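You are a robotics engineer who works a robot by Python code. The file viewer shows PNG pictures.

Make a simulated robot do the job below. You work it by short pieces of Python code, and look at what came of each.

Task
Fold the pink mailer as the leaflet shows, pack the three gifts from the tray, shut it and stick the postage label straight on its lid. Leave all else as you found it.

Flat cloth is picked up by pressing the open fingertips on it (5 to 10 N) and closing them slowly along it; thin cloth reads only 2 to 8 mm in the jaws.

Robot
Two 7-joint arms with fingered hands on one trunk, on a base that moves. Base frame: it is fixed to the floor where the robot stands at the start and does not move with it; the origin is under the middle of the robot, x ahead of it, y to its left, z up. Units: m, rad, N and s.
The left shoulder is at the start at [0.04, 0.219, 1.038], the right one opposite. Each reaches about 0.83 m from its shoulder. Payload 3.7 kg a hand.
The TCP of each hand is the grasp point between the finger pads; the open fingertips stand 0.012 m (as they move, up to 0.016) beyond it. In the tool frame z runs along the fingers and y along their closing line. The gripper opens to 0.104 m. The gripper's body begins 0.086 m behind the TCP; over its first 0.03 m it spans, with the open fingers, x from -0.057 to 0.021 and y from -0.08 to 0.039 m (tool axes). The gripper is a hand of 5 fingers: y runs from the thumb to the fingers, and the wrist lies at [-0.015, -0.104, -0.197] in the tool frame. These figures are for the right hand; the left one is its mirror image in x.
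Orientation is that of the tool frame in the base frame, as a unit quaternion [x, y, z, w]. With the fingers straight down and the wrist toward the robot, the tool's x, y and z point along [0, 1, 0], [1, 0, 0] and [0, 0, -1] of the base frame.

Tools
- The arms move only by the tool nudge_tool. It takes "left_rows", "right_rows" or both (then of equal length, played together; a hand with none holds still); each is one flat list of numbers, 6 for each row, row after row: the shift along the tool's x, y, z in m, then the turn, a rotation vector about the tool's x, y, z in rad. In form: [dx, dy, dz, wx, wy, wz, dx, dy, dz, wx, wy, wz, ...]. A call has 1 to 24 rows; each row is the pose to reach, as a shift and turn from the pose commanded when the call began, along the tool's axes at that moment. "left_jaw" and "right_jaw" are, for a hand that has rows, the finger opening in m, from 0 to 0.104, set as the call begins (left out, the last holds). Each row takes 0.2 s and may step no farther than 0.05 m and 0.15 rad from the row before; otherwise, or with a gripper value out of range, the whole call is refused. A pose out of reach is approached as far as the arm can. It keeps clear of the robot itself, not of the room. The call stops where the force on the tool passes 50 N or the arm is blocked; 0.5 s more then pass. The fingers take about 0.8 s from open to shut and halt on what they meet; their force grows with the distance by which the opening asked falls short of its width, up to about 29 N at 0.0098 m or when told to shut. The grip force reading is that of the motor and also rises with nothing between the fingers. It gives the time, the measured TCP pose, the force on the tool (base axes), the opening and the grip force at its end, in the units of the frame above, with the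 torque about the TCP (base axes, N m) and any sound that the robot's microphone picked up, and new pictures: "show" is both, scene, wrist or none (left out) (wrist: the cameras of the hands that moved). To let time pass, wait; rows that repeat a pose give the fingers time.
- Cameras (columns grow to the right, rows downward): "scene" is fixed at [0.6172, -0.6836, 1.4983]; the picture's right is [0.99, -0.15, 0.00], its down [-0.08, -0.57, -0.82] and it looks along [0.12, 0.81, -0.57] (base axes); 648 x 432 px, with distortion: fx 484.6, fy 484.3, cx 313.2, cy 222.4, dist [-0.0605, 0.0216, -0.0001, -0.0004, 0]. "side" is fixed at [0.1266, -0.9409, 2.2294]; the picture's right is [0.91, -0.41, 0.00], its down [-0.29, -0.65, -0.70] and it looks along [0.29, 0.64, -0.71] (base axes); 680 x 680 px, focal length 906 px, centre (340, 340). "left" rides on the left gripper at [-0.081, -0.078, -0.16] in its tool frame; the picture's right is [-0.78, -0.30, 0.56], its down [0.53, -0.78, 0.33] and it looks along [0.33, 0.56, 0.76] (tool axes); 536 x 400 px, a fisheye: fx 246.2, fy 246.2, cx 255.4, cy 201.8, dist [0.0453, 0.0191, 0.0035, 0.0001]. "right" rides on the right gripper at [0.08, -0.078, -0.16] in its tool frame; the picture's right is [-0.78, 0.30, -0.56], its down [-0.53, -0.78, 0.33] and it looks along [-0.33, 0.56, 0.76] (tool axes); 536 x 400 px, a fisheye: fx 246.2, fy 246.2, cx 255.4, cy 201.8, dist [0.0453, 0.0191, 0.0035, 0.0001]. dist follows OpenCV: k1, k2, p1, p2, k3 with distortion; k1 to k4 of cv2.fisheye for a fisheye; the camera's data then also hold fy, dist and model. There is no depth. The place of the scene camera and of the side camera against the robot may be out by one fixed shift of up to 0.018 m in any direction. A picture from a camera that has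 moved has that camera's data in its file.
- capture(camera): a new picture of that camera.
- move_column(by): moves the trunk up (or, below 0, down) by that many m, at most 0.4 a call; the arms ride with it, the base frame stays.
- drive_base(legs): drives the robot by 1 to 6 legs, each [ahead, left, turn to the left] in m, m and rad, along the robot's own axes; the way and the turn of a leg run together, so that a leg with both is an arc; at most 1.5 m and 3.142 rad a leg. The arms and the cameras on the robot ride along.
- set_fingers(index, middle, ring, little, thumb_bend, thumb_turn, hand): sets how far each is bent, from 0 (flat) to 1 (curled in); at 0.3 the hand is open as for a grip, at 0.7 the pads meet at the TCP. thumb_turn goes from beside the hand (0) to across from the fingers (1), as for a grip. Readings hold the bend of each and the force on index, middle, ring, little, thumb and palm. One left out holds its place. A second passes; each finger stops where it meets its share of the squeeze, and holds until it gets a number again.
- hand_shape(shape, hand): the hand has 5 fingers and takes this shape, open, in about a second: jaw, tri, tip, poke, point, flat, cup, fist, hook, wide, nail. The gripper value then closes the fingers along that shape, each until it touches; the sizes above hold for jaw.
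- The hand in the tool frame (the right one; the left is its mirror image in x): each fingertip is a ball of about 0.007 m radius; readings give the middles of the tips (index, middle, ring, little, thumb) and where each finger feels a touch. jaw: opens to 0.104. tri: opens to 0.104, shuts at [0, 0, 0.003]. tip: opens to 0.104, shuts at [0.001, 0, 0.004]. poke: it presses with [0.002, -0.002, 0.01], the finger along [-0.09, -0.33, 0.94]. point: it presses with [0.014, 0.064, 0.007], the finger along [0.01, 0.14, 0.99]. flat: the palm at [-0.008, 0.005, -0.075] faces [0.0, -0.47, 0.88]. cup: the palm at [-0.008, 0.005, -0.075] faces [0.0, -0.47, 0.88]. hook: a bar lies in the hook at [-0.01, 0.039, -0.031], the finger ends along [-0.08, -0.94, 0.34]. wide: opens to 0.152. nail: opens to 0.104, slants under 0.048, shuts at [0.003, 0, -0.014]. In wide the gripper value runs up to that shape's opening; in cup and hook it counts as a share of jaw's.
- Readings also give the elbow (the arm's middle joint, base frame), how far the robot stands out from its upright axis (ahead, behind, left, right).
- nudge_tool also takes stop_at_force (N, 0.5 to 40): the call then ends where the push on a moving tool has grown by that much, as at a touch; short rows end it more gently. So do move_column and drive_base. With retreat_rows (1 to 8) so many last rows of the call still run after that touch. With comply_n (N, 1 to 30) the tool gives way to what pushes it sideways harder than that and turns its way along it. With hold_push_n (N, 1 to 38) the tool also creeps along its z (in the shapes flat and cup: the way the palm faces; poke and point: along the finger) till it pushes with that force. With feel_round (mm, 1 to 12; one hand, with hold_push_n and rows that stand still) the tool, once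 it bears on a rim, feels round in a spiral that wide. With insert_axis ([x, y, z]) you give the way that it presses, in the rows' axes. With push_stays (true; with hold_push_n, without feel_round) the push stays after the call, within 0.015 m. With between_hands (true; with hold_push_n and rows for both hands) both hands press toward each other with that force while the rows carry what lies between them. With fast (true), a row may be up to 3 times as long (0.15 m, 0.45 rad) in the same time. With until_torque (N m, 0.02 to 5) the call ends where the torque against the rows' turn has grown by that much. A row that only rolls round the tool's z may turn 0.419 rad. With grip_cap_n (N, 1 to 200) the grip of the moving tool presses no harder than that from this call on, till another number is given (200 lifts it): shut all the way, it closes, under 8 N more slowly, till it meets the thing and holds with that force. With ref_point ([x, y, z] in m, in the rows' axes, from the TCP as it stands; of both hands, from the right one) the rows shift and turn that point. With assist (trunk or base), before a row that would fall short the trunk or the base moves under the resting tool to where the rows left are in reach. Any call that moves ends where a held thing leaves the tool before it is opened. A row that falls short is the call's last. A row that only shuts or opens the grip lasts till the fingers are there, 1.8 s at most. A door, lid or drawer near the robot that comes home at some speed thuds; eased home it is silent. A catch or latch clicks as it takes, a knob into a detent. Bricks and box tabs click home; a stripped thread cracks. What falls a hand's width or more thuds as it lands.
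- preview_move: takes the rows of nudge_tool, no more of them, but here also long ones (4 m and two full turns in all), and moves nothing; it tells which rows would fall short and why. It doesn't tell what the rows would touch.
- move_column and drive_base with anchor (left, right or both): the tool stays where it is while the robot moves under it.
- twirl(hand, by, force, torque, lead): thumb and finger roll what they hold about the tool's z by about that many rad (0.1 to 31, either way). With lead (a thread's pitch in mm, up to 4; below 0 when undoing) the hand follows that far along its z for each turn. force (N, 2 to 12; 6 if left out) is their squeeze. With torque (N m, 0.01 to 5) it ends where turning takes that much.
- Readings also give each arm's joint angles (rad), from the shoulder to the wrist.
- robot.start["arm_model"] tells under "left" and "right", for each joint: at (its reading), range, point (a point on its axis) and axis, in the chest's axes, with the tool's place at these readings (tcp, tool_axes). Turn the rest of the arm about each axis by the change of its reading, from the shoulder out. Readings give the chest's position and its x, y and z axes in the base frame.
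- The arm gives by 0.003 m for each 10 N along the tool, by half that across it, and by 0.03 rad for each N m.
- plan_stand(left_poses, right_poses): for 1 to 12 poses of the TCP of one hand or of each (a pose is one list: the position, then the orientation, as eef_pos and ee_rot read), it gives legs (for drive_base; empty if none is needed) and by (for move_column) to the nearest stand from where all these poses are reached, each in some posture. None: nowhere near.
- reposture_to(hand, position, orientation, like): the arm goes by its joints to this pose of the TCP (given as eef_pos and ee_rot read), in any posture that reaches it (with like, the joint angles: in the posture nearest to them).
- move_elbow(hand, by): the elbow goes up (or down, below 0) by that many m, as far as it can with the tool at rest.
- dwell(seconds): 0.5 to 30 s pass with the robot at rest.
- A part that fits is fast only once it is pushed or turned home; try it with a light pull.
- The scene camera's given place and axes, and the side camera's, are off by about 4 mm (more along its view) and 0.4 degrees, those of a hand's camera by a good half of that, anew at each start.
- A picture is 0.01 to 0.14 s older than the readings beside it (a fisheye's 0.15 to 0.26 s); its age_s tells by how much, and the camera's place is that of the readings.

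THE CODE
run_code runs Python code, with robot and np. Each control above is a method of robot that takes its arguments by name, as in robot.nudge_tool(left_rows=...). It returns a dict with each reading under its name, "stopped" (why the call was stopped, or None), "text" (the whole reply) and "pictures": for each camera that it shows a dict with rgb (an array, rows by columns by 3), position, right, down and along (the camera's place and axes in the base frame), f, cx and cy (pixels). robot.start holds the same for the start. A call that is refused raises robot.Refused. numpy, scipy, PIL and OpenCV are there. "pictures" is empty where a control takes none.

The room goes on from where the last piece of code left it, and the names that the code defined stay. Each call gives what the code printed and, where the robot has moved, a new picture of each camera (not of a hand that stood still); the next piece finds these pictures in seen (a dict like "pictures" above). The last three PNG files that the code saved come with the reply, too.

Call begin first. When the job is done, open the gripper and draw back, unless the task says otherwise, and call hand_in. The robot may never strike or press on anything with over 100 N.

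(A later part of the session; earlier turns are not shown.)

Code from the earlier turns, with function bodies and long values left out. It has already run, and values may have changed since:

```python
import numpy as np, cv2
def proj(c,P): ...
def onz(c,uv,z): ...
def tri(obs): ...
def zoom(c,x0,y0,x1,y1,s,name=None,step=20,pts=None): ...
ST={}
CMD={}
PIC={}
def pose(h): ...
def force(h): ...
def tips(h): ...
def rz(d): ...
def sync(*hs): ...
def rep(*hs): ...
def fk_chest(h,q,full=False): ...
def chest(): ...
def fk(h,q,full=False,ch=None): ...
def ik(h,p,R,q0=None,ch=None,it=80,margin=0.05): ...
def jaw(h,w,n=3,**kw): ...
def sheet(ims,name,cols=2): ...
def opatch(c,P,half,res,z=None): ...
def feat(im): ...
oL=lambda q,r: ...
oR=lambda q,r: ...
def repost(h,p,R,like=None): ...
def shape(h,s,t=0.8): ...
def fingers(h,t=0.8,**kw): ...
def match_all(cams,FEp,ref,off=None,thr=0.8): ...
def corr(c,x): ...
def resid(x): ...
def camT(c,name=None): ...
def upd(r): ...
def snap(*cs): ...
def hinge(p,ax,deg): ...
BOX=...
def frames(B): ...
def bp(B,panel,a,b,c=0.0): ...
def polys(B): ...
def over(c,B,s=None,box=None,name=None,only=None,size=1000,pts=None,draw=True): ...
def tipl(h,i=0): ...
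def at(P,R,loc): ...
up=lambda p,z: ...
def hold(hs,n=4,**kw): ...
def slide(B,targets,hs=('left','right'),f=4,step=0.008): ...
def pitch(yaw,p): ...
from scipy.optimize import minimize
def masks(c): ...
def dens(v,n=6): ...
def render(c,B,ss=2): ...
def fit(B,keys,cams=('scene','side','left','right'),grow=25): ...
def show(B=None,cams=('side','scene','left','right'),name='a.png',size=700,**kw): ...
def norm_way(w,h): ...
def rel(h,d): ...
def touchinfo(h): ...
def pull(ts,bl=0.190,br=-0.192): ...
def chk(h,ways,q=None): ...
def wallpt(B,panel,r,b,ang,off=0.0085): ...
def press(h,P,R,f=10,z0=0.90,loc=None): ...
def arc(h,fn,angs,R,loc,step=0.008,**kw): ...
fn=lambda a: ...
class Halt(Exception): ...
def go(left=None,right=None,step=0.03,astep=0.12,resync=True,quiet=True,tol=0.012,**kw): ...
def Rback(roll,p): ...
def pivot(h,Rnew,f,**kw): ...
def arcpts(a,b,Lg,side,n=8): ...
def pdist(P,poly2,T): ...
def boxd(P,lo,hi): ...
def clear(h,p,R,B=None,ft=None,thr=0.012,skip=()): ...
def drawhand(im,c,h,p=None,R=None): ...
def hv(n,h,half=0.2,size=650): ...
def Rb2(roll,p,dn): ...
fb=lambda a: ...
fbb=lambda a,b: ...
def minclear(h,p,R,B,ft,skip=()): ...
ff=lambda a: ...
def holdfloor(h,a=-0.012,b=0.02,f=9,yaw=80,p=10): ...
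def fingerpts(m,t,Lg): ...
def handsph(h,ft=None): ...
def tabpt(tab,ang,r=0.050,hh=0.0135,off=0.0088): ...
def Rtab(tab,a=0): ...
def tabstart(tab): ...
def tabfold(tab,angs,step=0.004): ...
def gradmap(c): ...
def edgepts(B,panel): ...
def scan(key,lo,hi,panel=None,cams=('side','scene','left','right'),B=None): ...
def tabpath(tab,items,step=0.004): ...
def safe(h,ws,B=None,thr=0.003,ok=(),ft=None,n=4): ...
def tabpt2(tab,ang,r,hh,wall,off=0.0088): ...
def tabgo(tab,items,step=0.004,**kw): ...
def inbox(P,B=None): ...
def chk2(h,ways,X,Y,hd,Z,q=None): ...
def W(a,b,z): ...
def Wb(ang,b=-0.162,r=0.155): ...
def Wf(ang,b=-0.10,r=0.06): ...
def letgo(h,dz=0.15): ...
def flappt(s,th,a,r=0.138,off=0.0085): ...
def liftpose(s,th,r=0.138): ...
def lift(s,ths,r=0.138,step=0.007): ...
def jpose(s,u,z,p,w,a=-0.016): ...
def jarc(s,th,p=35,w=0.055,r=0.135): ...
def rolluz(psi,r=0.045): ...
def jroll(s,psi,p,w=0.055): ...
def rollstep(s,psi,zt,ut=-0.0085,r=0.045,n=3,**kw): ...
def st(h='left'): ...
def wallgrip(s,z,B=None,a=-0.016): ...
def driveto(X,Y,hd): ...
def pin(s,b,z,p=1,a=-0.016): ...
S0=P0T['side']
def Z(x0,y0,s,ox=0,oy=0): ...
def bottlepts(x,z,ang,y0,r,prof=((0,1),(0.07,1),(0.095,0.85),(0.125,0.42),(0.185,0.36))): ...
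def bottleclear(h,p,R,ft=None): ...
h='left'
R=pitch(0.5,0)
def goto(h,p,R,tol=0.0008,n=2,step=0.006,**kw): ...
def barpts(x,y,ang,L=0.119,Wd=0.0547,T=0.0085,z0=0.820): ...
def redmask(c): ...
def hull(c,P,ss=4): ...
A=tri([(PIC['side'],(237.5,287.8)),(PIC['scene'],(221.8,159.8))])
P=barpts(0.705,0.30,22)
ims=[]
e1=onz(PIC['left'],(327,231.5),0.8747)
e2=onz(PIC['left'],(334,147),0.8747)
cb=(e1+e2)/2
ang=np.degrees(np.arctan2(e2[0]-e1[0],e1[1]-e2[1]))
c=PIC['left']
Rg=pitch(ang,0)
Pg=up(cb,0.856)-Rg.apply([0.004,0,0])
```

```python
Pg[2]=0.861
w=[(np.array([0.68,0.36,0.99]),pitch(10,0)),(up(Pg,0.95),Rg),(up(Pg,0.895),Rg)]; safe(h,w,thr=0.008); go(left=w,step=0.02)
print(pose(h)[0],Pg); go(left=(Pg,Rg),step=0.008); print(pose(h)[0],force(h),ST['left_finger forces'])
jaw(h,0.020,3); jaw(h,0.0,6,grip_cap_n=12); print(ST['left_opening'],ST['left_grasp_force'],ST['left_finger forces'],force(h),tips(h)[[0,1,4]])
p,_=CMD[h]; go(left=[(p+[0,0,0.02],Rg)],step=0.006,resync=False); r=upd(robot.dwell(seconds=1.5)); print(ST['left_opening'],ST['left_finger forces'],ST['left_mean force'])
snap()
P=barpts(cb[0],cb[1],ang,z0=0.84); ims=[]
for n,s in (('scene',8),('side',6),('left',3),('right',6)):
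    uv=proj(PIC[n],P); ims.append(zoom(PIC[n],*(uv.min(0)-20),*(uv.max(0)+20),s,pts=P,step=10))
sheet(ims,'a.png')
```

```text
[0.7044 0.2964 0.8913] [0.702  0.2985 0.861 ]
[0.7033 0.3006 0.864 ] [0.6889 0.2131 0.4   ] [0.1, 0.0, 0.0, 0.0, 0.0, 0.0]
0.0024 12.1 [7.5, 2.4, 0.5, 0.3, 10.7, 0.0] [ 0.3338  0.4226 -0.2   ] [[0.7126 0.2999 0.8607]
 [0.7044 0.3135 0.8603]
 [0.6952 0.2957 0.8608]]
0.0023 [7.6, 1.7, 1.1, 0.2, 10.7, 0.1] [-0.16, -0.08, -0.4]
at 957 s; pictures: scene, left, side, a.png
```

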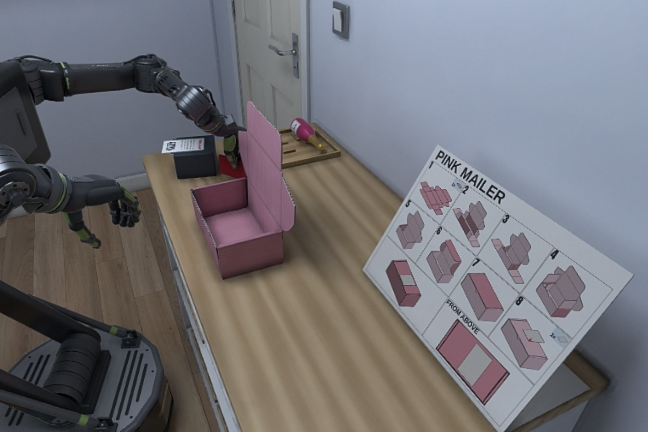

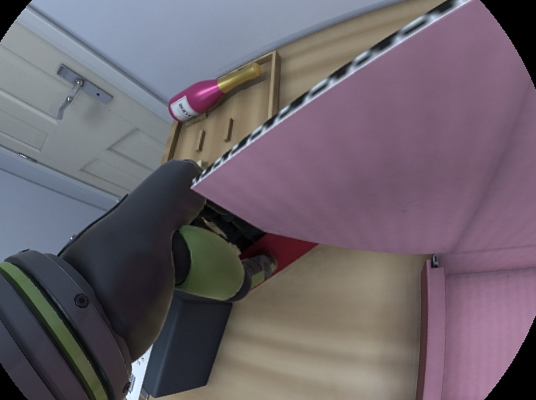

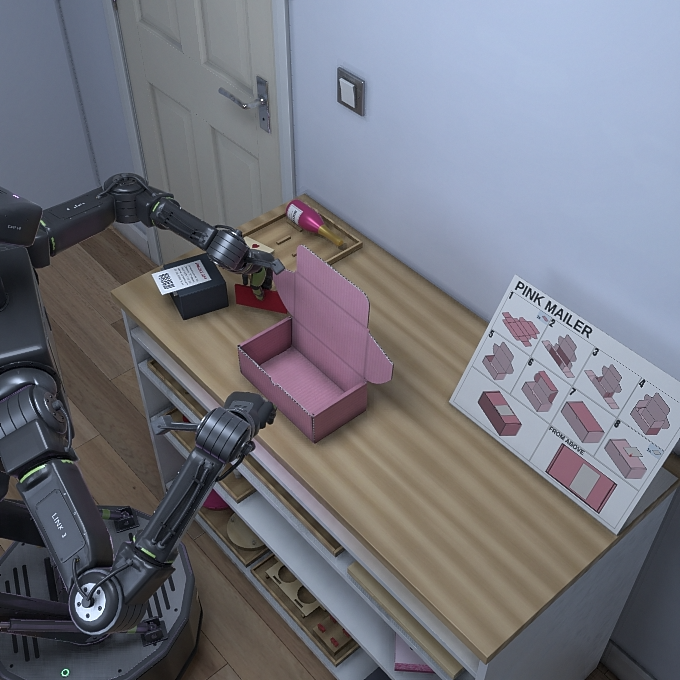

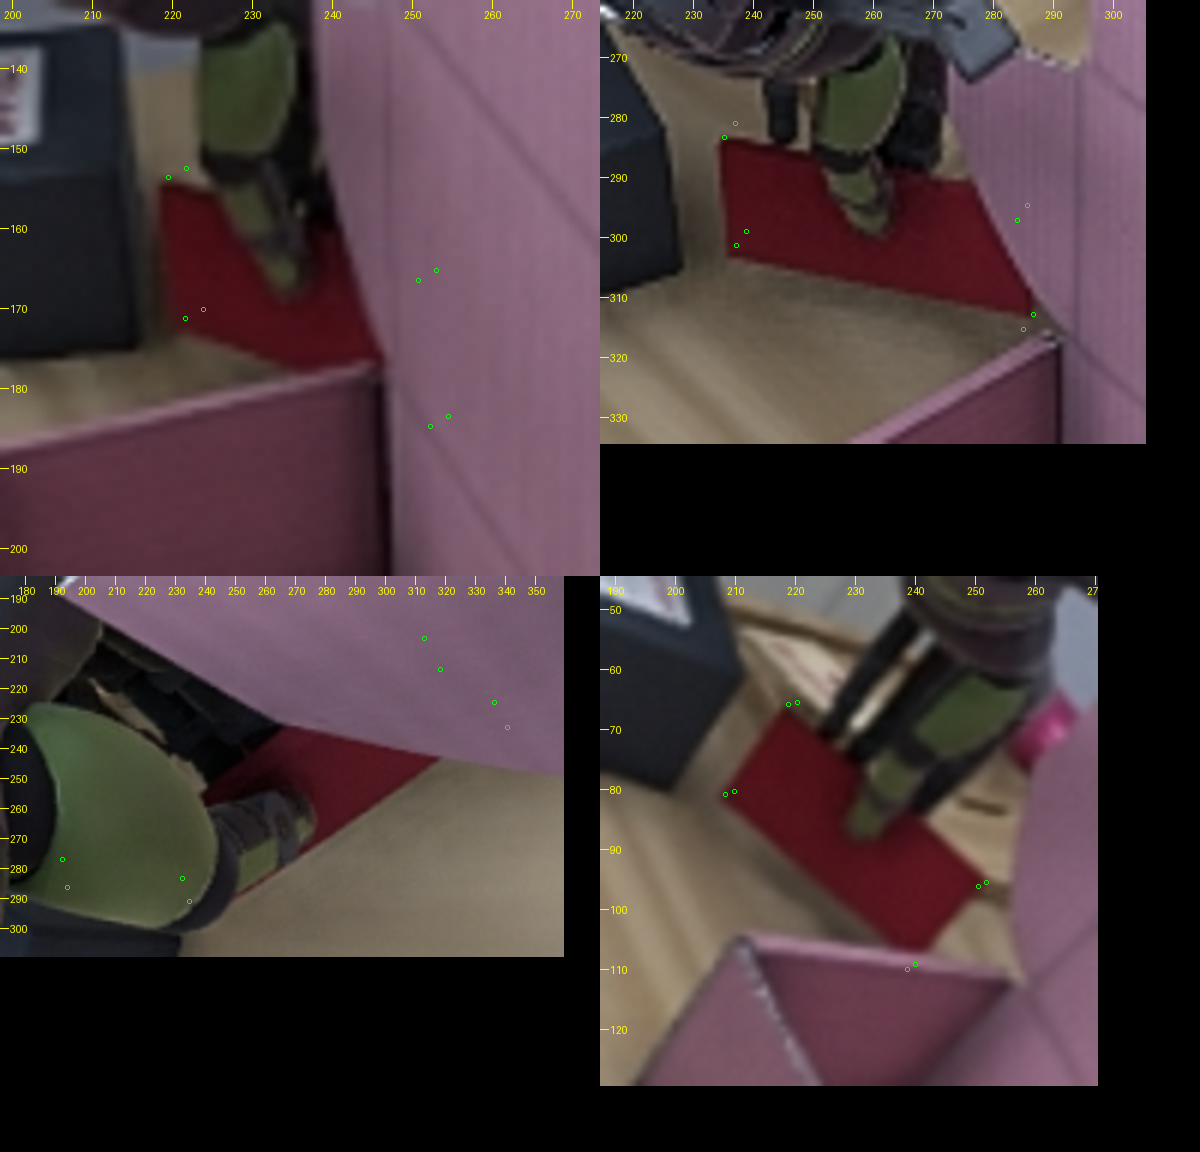

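```python
loc=np.array([0.004,0,0.044]); Rb=rz(BOX['yaw'])*pitch(0,14)
p,_=CMD[h]
tgt=at(bp(BOX,'floor',0.010,-0.005,0.003),Rb,loc); print(clear(h,*tgt,thr=0.015))
w=[(up(p,0.975),Rg),(np.array([0.66,0.335,0.985]),pitch(15,0)),(np.array([0.60,0.30,0.985]),pitch(0,5)),(np.array([0.595,0.15,0.98]),Rb),(tgt[0]+[-0.01,0,0.11],Rb),(tgt[0]+[0,0,0.02],Rb)]
safe(h,w,thr=0.003); go(left=w,step=0.02,astep=0.08,resync=False); print(ST['left_opening'],inbox(pose(h)[0]),inbox(tgt[0]))
snap(); p,R=pose(h); P=p+R.apply(np.array([[0.004+i*0.0595,j*0.004,0.044-k*0.0547] for i in (-1,1) for j in (-1,1) for k in (0,1)])); ims=[]
for n,s in (('scene',7),('side',6),('left',3),('right',4)):
    uv=proj(PIC[n],P); ims.append(zoom(PIC[n],*(uv.min(0)-30),*(uv.max(0)+30),s,pts=P,step=10))
sheet(ims,'a.png')
```

```text
front-thumb 12
NOTE: stopped in row 5 (left hand): the held thing left the tool; the commanded pose is now the measured one
Traceback (most recent call last):
  File "code141", line 5, in <module>
    safe(h,w,thr=0.003); go(left=w,step=0.02,astep=0.08,resync=False); print(ST['left_opening'],inbox(pose(h)[0]),inbox(tgt[0]))
                         ~~^^^^^^^^^^^^^^^^^^^^^^^^^^^^^^^^^^^^^^^^^^
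  File "code40", line 17, in go
    raise Halt(r['stopped'])
Halt: stopped in row 5 (left hand): the held thing left the tool; the commanded pose is now the measured one
at 959 s; pictures: scene, left, side
```

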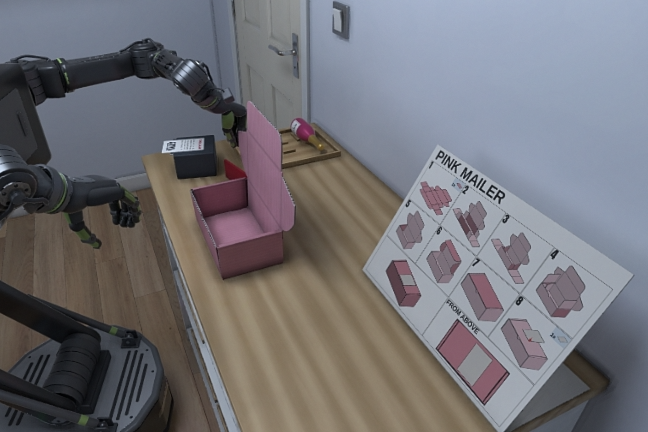

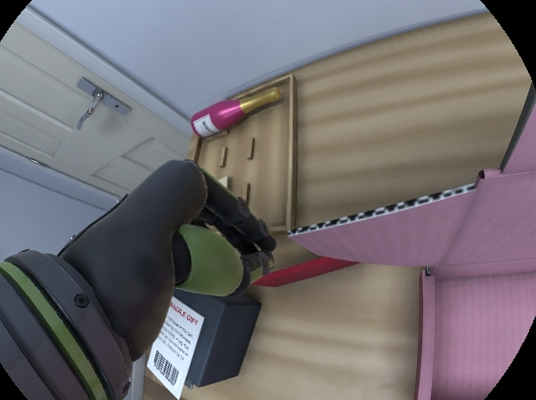

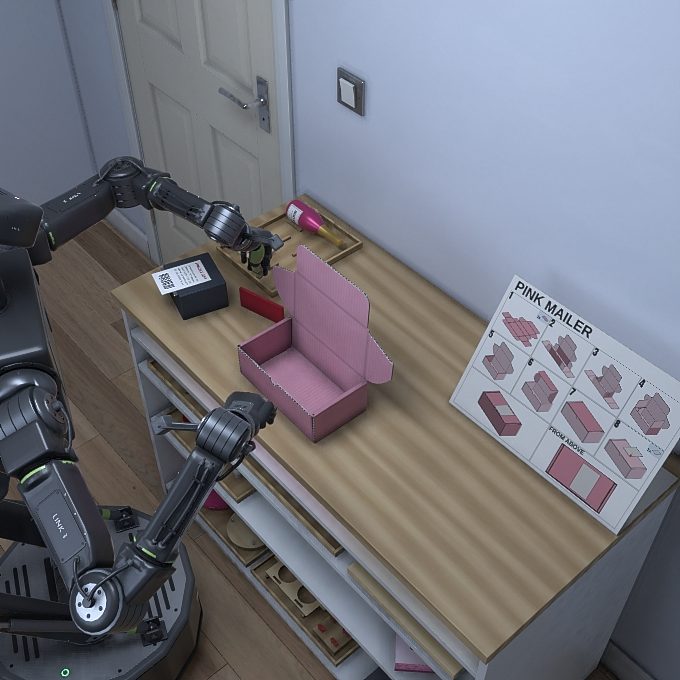

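```python
rep(); print(ST['text'][:900])
sync(h); go(left=[(np.array([0.68,0.36,0.99]),pitch(10,0)),(np.array([0.66,0.40,1.0]),pitch(-30,0))],left_jaw=0.104,grip_cap_n=200); upd(robot.dwell(seconds=0.5)); snap()
def fitbar(x0,cams=('left','side','right','scene')):
    cs=[PIC[n] for n in cams]; ms=[]
    for c in cs:
        m=redmask(c); near=cv2.dilate((hull(c,barpts(*x0))>0).astype(np.uint8),np.ones((31,31),np.uint8)); pk=masks(c)[0]; ms.append((m,near*(1-(pk>0.5)*(m<0.5))))
    f=lambda x:sum((np.abs(hull(c,barpts(x0[0]+x[0]*0.005,x0[1]+x[1]*0.005,x0[2]+x[2]*5))-m)*w).sum() for c,(m,w) in zip(cs,ms))
    s=minimize(f,np.zeros(3),method='Nelder-Mead',options=dict(initial_simplex=np.vstack([np.zeros(3),np.eye(3)]),xatol=0.03,fatol=0.5)); return x0[0]+s.x[0]*0.005,x0[1]+s.x[1]*0.005,x0[2]+s.x[2]*5
bx=fitbar((0.70,0.30,15),cams=('left','side')); print(bx)
P=barpts(*bx); ims=[]
for n,s in (('scene',9),('side',7),('left',4),('right',7)):
    uv=proj(PIC[n],P); ims.append(zoom(PIC[n],*(uv.min(0)-20),*(uv.max(0)+20),s,pts=P,step=10))
sheet(ims,'a.png')
```

```text
left p [0.703  0.299  0.9446] y [ 0.89  0.45 -0.  ] z [-0. -0. -1.] F [ 0.  -0.6  0.1] open 0.0 grip 9.9 ff [0.0, 0.0, 0.0, 0.0, 0.2, 0.0] q [ 1.56  0.6  -1.47  1.7   0.95 -1.86  1.8 ]
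right p [ 0.3665 -0.0997  1.0281] y [0.74 0.64 0.17] z [ 0.13  0.11 -0.98] F [-0.5  0.4  0.4] open 0.0397 grip 0.0 ff [0.1, 0.0, 0.0, 0.0, 0.1, 0.0] q [ 0.42  1.23  0.15  2.05  1.93 -1.49 -0.44]
t: 958.8
left_eef_pos: [0.5891, 0.4863, 0.9446]
left_ee_rot: [0.397, 0.918, -0.001, -0.001]
left_contact_force: [0.2, -0.6, 0.1]
left_torque: [0.0, -0.02, -0.02]
left_opening: 0.0
left_grasp_force: 9.9
left_shape: jaw
left_bend: [0.7, 0.71, 0.71, 0.71, 0.7, 1.0]
left_finger forces: [0.0, 0.0, 0.0, 0.0, 0.2, 0.0]
left_fingertips: [[-0.0063, 0.0046, 0.0042], [0.0106, 0.0034, 0.0034], [0.0269, 0.0028, 0.0], [0.0429, 0.0059, -0.0135], [0.0004, -0.0056, 0.0032]]
left_joint angles: [1.562, 0.599, -1.466, 1.705, 0.948, -1.864, 1.801]
left_elbow: [0.3727, 0.6895, 1.1111]
right_eef_pos: [0.3797, 0.0085, 1.0281]
right_ee_rot: [0.28, 0.956, 0.084, 0.025]
right_contact_force: [-0.6, 0.2, 0.4]
right_torque: [0.0, 0.02, -0.02]
right_opening: 0.0397
right_grasp_force: 0.0
right_shape: jaw
right_bend: [0.55, 0.55, 0.55, 0.55, 0.55, 1.0]
right_finger forces: [0.1, 0.0, 0.0, 0.0, 0.1, 0.0]
right_fingertip
(np.float64(0.6969742433610139), np.float64(0.2995798134809799), np.float64(15.557341364558397))
at 963 s; pictures: scene, left, side, a.png
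```

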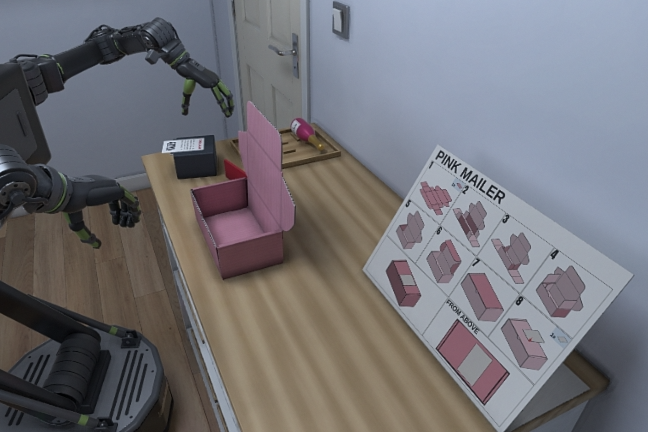

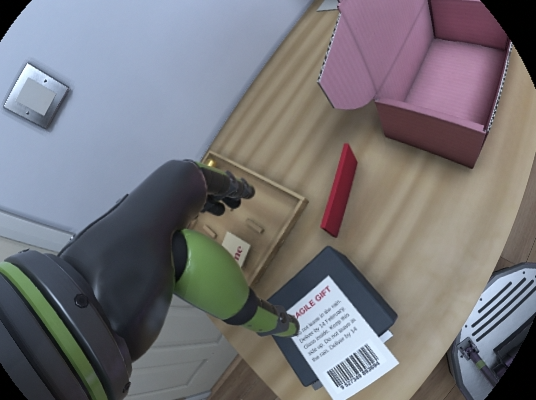

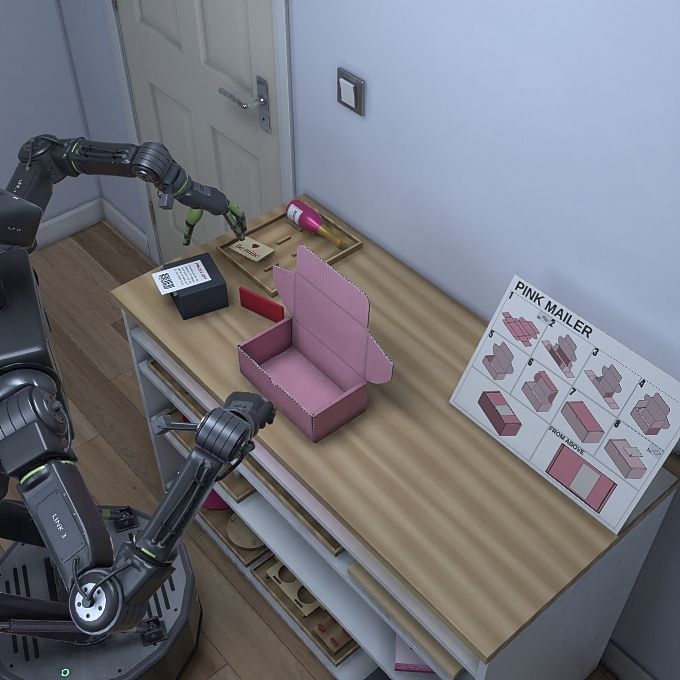

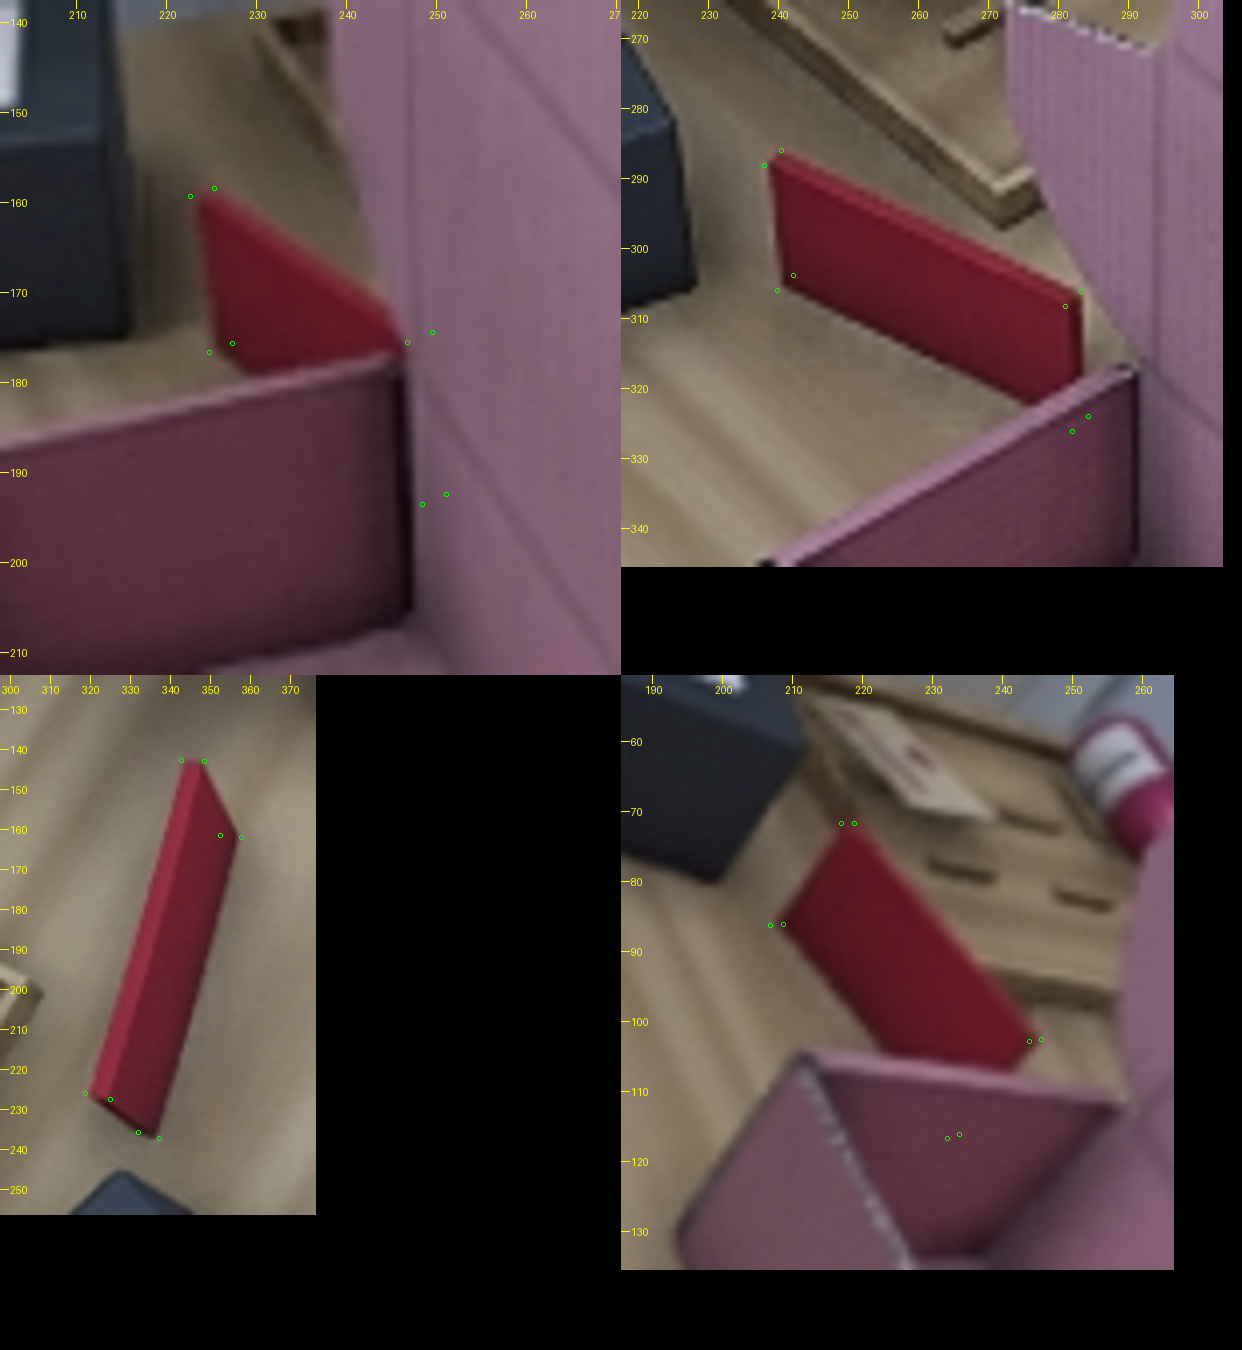

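```python
Rg=pitch(bx[2],0); Pg=np.array([bx[0],bx[1],0.843])-Rg.apply([0.002,0,0]); jaw(h,0.045,5)
for z in (0.95,0.9,0.843): print(z,clear('left',up(Pg,z),Rg,thr=0.02))
w=[(np.array([0.68,0.36,0.99]),pitch(5,0)),(up(Pg,0.95),Rg),(up(Pg,0.895),Rg)]; safe(h,w,thr=0.004); go(left=w,step=0.02)
go(left=(Pg,Rg),step=0.008); print(pose(h)[0],force(h),ST['left_finger forces'])
jaw(h,0.020,3); jaw(h,0.0,6,grip_cap_n=12); print(ST['left_opening'],ST['left_grasp_force'],ST['left_finger forces'],force(h),np.array(ST['left_fingertips'])); touchinfo(h)
snap('side'); ims=[zoom(PIC['side'],228,270,292,330,7,step=10)]
p,_=CMD[h]; go(left=[(p+[0,0,0.015],Rg)],step=0.006,resync=False)
for k in range(5):
    r=upd(robot.dwell(seconds=1.0)); snap('side'); ims.append(zoom(PIC['side'],228,270,292,330,7,step=10)); print(ST['t'],ST['left_opening'],ST['left_finger forces'],ST['left_mean force'])
sheet(ims,'a.png',cols=3)
```

```text
0.95 
0.9 
0.843 table-middleT 12, table-indexT 12, table-thumbT 13, table-ringT 16, disp-little 18
[0.6996 0.2974 0.8435] [-0.8452  0.6675  0.1   ] [0.1, 0.0, 0.1, 0.0, 0.1, 0.0]
0.0006 12.3 [7.2, 3.2, 1.4, 0.0, 11.8, 0.0] [0.4013 0.2983 1.7   ] [[-0.0053  0.0078  0.0035]
 [ 0.0108  0.006   0.0036]
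 [ 0.0271  0.003   0.0006]
 [ 0.042   0.0032 -0.012 ]
 [-0.0008 -0.0103  0.0031]]
left F [0.4 0.3 1.7] ff [7.2, 3.2, 1.4, 0.0, 11.8, 0.0] tip [0.7087 0.2945 0.84  ] touch ['left_touch: [[-0.0062, 0.0052, 0.0042], [0.0108, 0.0015, 0.0035], [0.0258, -0.0018, 0.0013], -, [0.0003, -0.0049, 0.003]]']
978.0 0.0001 [7.2, 3.3, 1.6, 0.0, 12.0, 0.1] [0.04, -0.21, -0.54]
979.0 0.0 [7.0, 3.4, 1.9, 0.0, 12.4, 0.0] [0.05, -0.24, -0.27]
980.0 0.0 [7.1, 3.4, 1.9, 0.1, 12.4, 0.0] [-0.01, -0.21, -0.52]
981.0 0.0 [7.0, 4.0, 1.8, 0.0, 12.7, 0.0] [-0.15, -0.21, -0.43]
982.0 0.0 [6.8, 4.4, 1.7, 0.0, 12.8, 0.1] [-0.01, -0.22, -0.54]
at 982 s; pictures: scene, left, side, a.png
```

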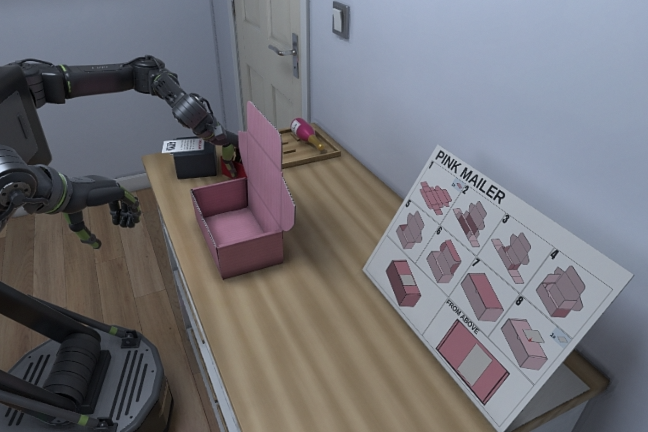

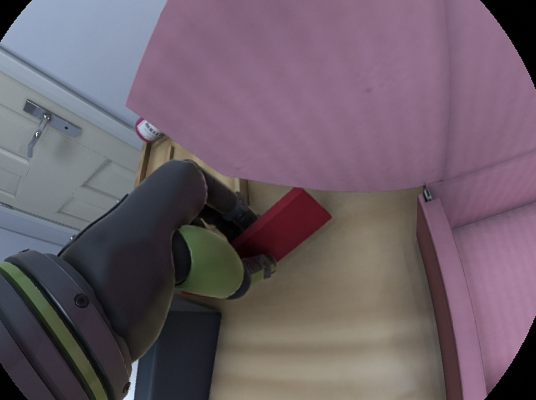

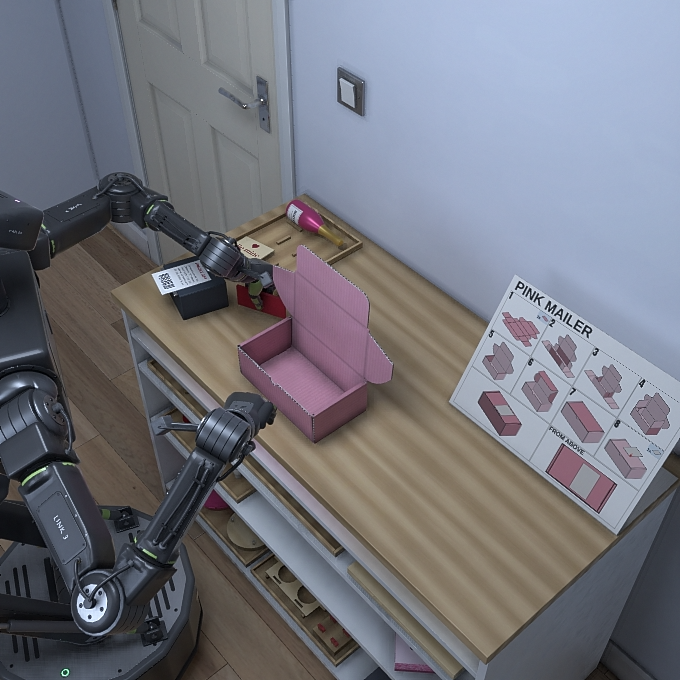

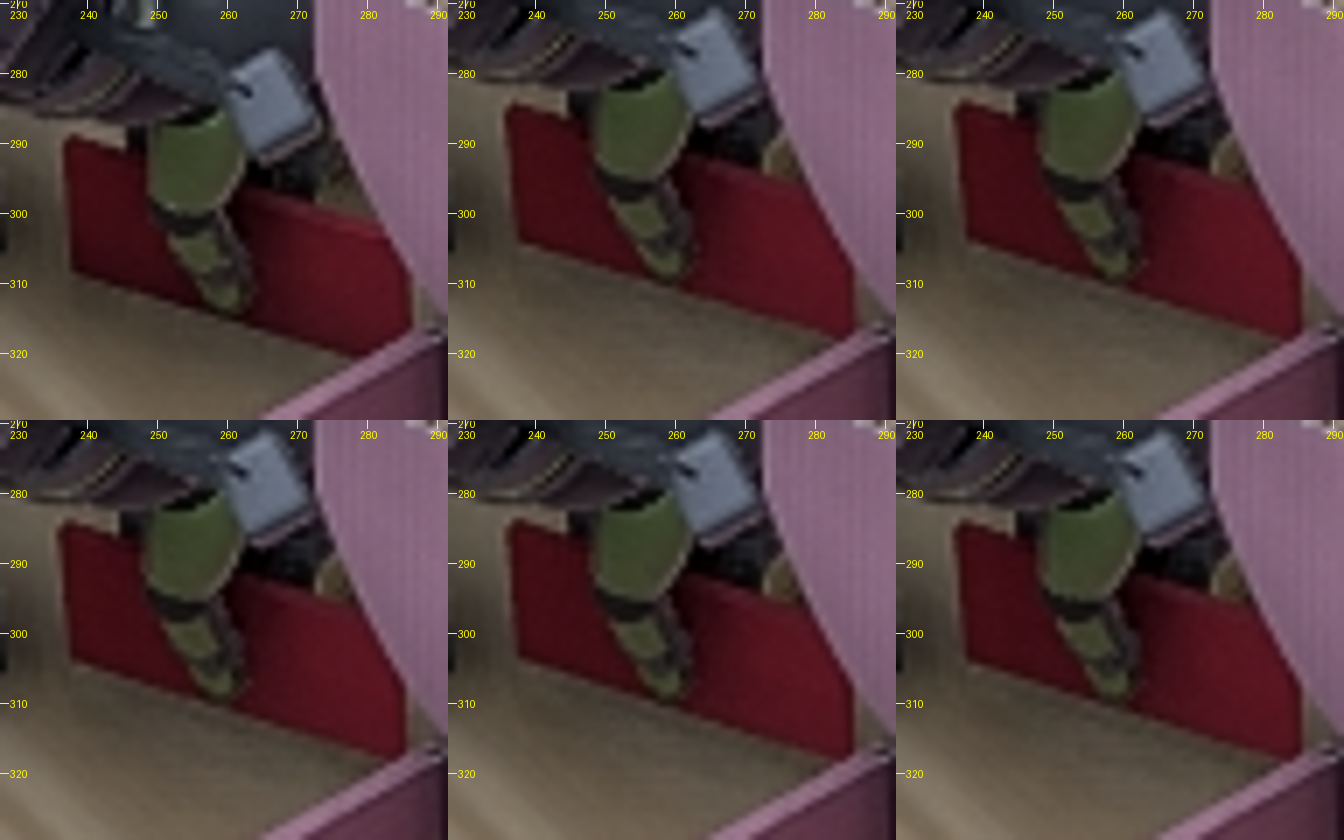

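```python
def gs(): print(pose(h)[0],ST['left_opening'],ST['left_grasp_force'],ST['left_finger forces'],[l[11:] for l in ST['text'].split('\n') if l.startswith('left_touch')][0])
loc=np.array([0.002,0,0.0235]); Rb=rz(BOX['yaw'])*pitch(-10,12)
tgt=at(bp(BOX,'floor',0.012,-0.005,0.003),Rb,loc); print(clear(h,*tgt,thr=0.015))
p,_=CMD[h]
w=[(np.array([0.655,0.29,0.862]),pitch(0,0)),(np.array([0.62,0.275,0.875]),pitch(-10,3)),(np.array([0.615,0.265,0.945]),pitch(-10,6))]
for x in w: print(clear(h,*x,thr=0.015))
safe(h,w,thr=0.002)
for x in w: go(left=[x],step=0.012,astep=0.06,resync=False); gs()
snap(); p,R=pose(h); P=p+R.apply(np.array([[0.002+i*0.0595,-0.2*i*0.0595+j*0.004,0.0235-k*0.0547] for i in (-1,1) for j in (-1,1) for k in (0,1)])); ims=[]
for n,s in (('scene',7),('side',6),('left',3),('right',4)):
    uv=proj(PIC[n],P); ims.append(zoom(PIC[n],*(uv.min(0)-30),*(uv.max(0)+30),s,pts=P,step=10))
sheet(ims,'a.png')
```

```text
floor-thumbT 13, floor-middleT 14, front-thumb 8



[0.6574 0.2896 0.8623] 0.0 11.4 [6.9, 4.2, 2.0, 0.0, 13.1, 0.1]  [[-0.0072, 0.0032, 0.0043], [0.0107, 0.0012, 0.0044], [0.0275, -0.0013, 0.0004], -, [0.0021, -0.0049, 0.0036]]
[0.6238 0.2757 0.8763] 0.0 11.5 [6.9, 4.3, 1.9, 0.0, 13.1, 0.0]  [[-0.0077, 0.0033, 0.0039], [0.011, 0.0013, 0.0042], [0.028, -0.002, 0.0004], -, [0.0023, -0.0049, 0.0032]]
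[0.6172 0.2621 0.9446] 0.0 11.8 [6.9, 4.2, 1.9, 0.0, 13.0, 0.0]  [[-0.0072, 0.0032, 0.004], [0.0108, 0.001, 0.0047], [0.0274, -0.002, 0.0004], -, [0.0026, -0.0053, 0.0027]]
at 987 s; pictures: scene, left, side, a.png
```

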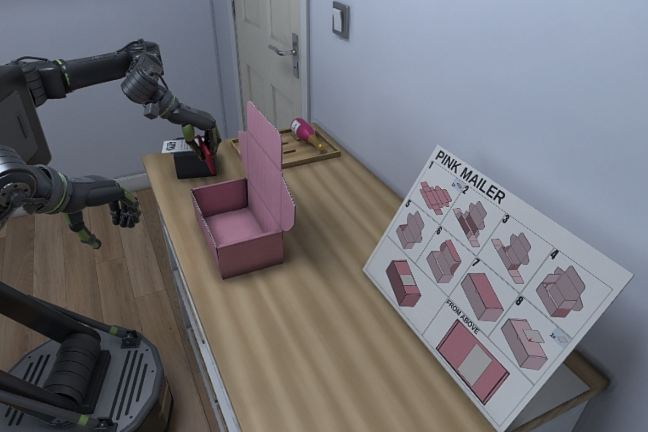

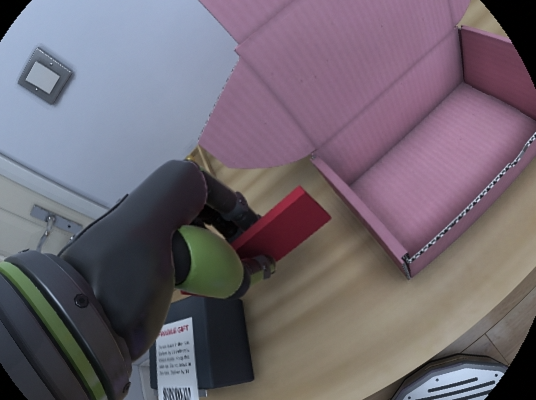

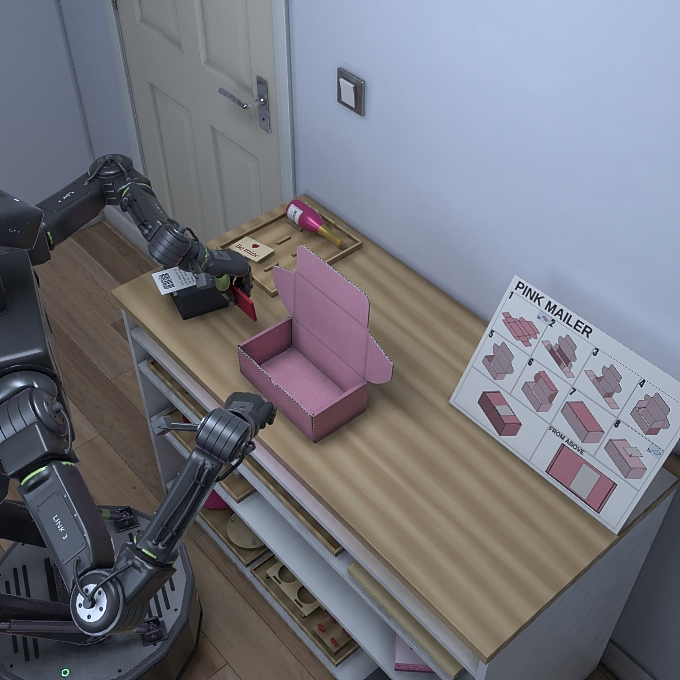

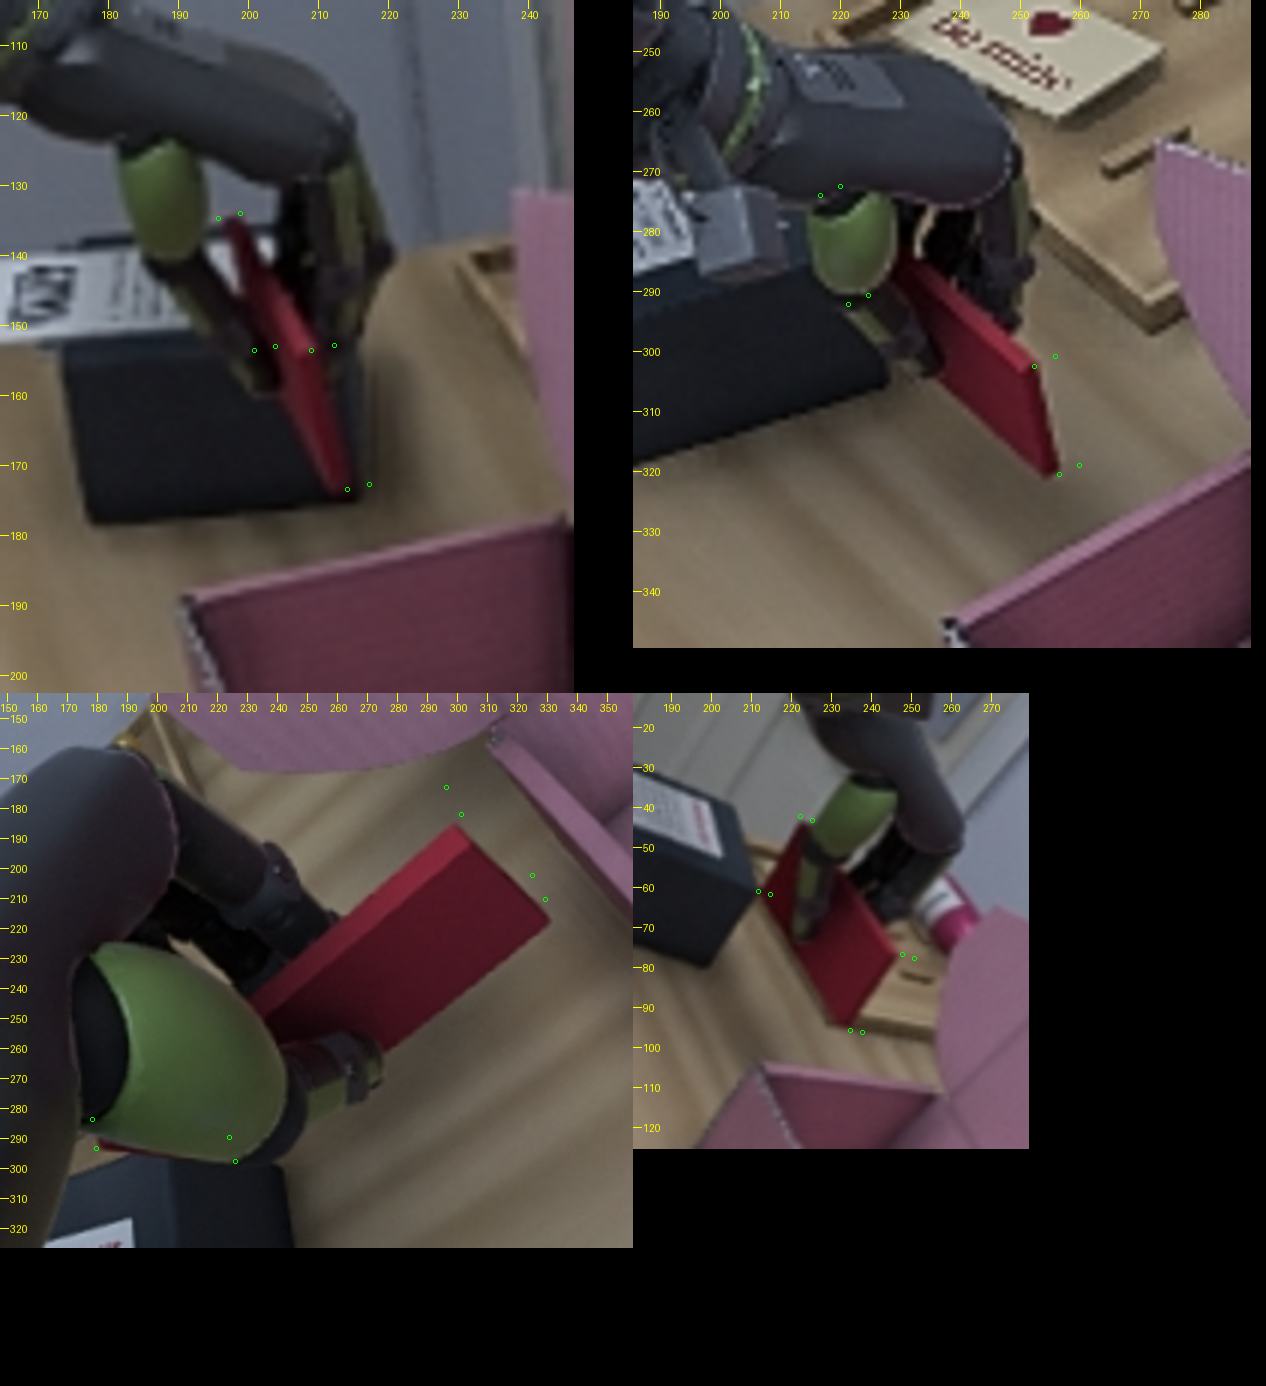

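```python
loc=np.array([0.002,-0.003,0.0235]); Rb=rz(BOX['yaw'])*pitch(-7,12)
tgt=at(bp(BOX,'floor',0.012,-0.005,0.003),Rb,loc); print(clear(h,*tgt,thr=0.015))
w=[(np.array([0.615,0.15,0.945]),Rb),(tgt[0]+[-0.005,0,0.085],Rb),(tgt[0]+[0,0,0.012],Rb)]
safe(h,w,thr=0.002)
for x in w: go(left=[x],step=0.012,astep=0.06,resync=False); gs()
go(left=[(tgt[0]+[0,0,-0.004],Rb)],step=0.002,resync=False,stop_at_force=1.5); gs(); print(force(h),inbox(pose(h)[0]),inbox(tgt[0]))
snap(); show(only=['floor','front','back'],draw=False)
```

```text
floor-thumbT 13, front-thumb 12
[0.6187 0.1478 0.9437] 0.0024 12.2 [6.9, 3.5, 1.6, 0.1, 12.1, 0.0]  [[-0.0061, 0.0026, 0.0032], [0.0108, 0.0, 0.003], [0.0273, -0.0026, -0.0002], -, [0.002, -0.0054, 0.0031]]
[0.6292 0.0541 0.9335] 0.0017 12.3 [6.5, 3.8, 1.2, 0.2, 11.8, 0.0]  [[-0.008, 0.0015, 0.0044], [0.0099, -0.0001, 0.0036], [0.0273, -0.0011, 0.0], -, [0.0019, -0.0064, 0.0039]]
[0.6329 0.0546 0.8599] 0.0017 11.9 [6.5, 3.6, 1.1, 0.1, 11.6, 0.1]  [[-0.0067, 0.0021, 0.0035], [0.0103, -0.0001, 0.0044], [0.027, -0.0016, 0.0002], -, [0.0002, -0.0063, 0.0042]]
NOTE: stopped in row 8 (left hand): the force on the tool changed by as much as was asked; the commanded pose now lies on the row's line, as far along as the tool got
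[0.6331 0.0555 0.8475] 0.0017 11.9 [7.0, 4.1, 1.7, 0.1, 12.7, 0.0]  [[-0.007, 0.0018, 0.0041], [0.0113, 0.0006, 0.0041], [0.0269, -0.0005, -0.0005], -, [0.0005, -0.0065, 0.0028]]
[ 0.4226 -0.3338  1.    ] [ 0.0117 -0.0063  0.0265] [ 0.0098 -0.0067  0.0266]
at 996 s; pictures: scene, left, side, a.png
```

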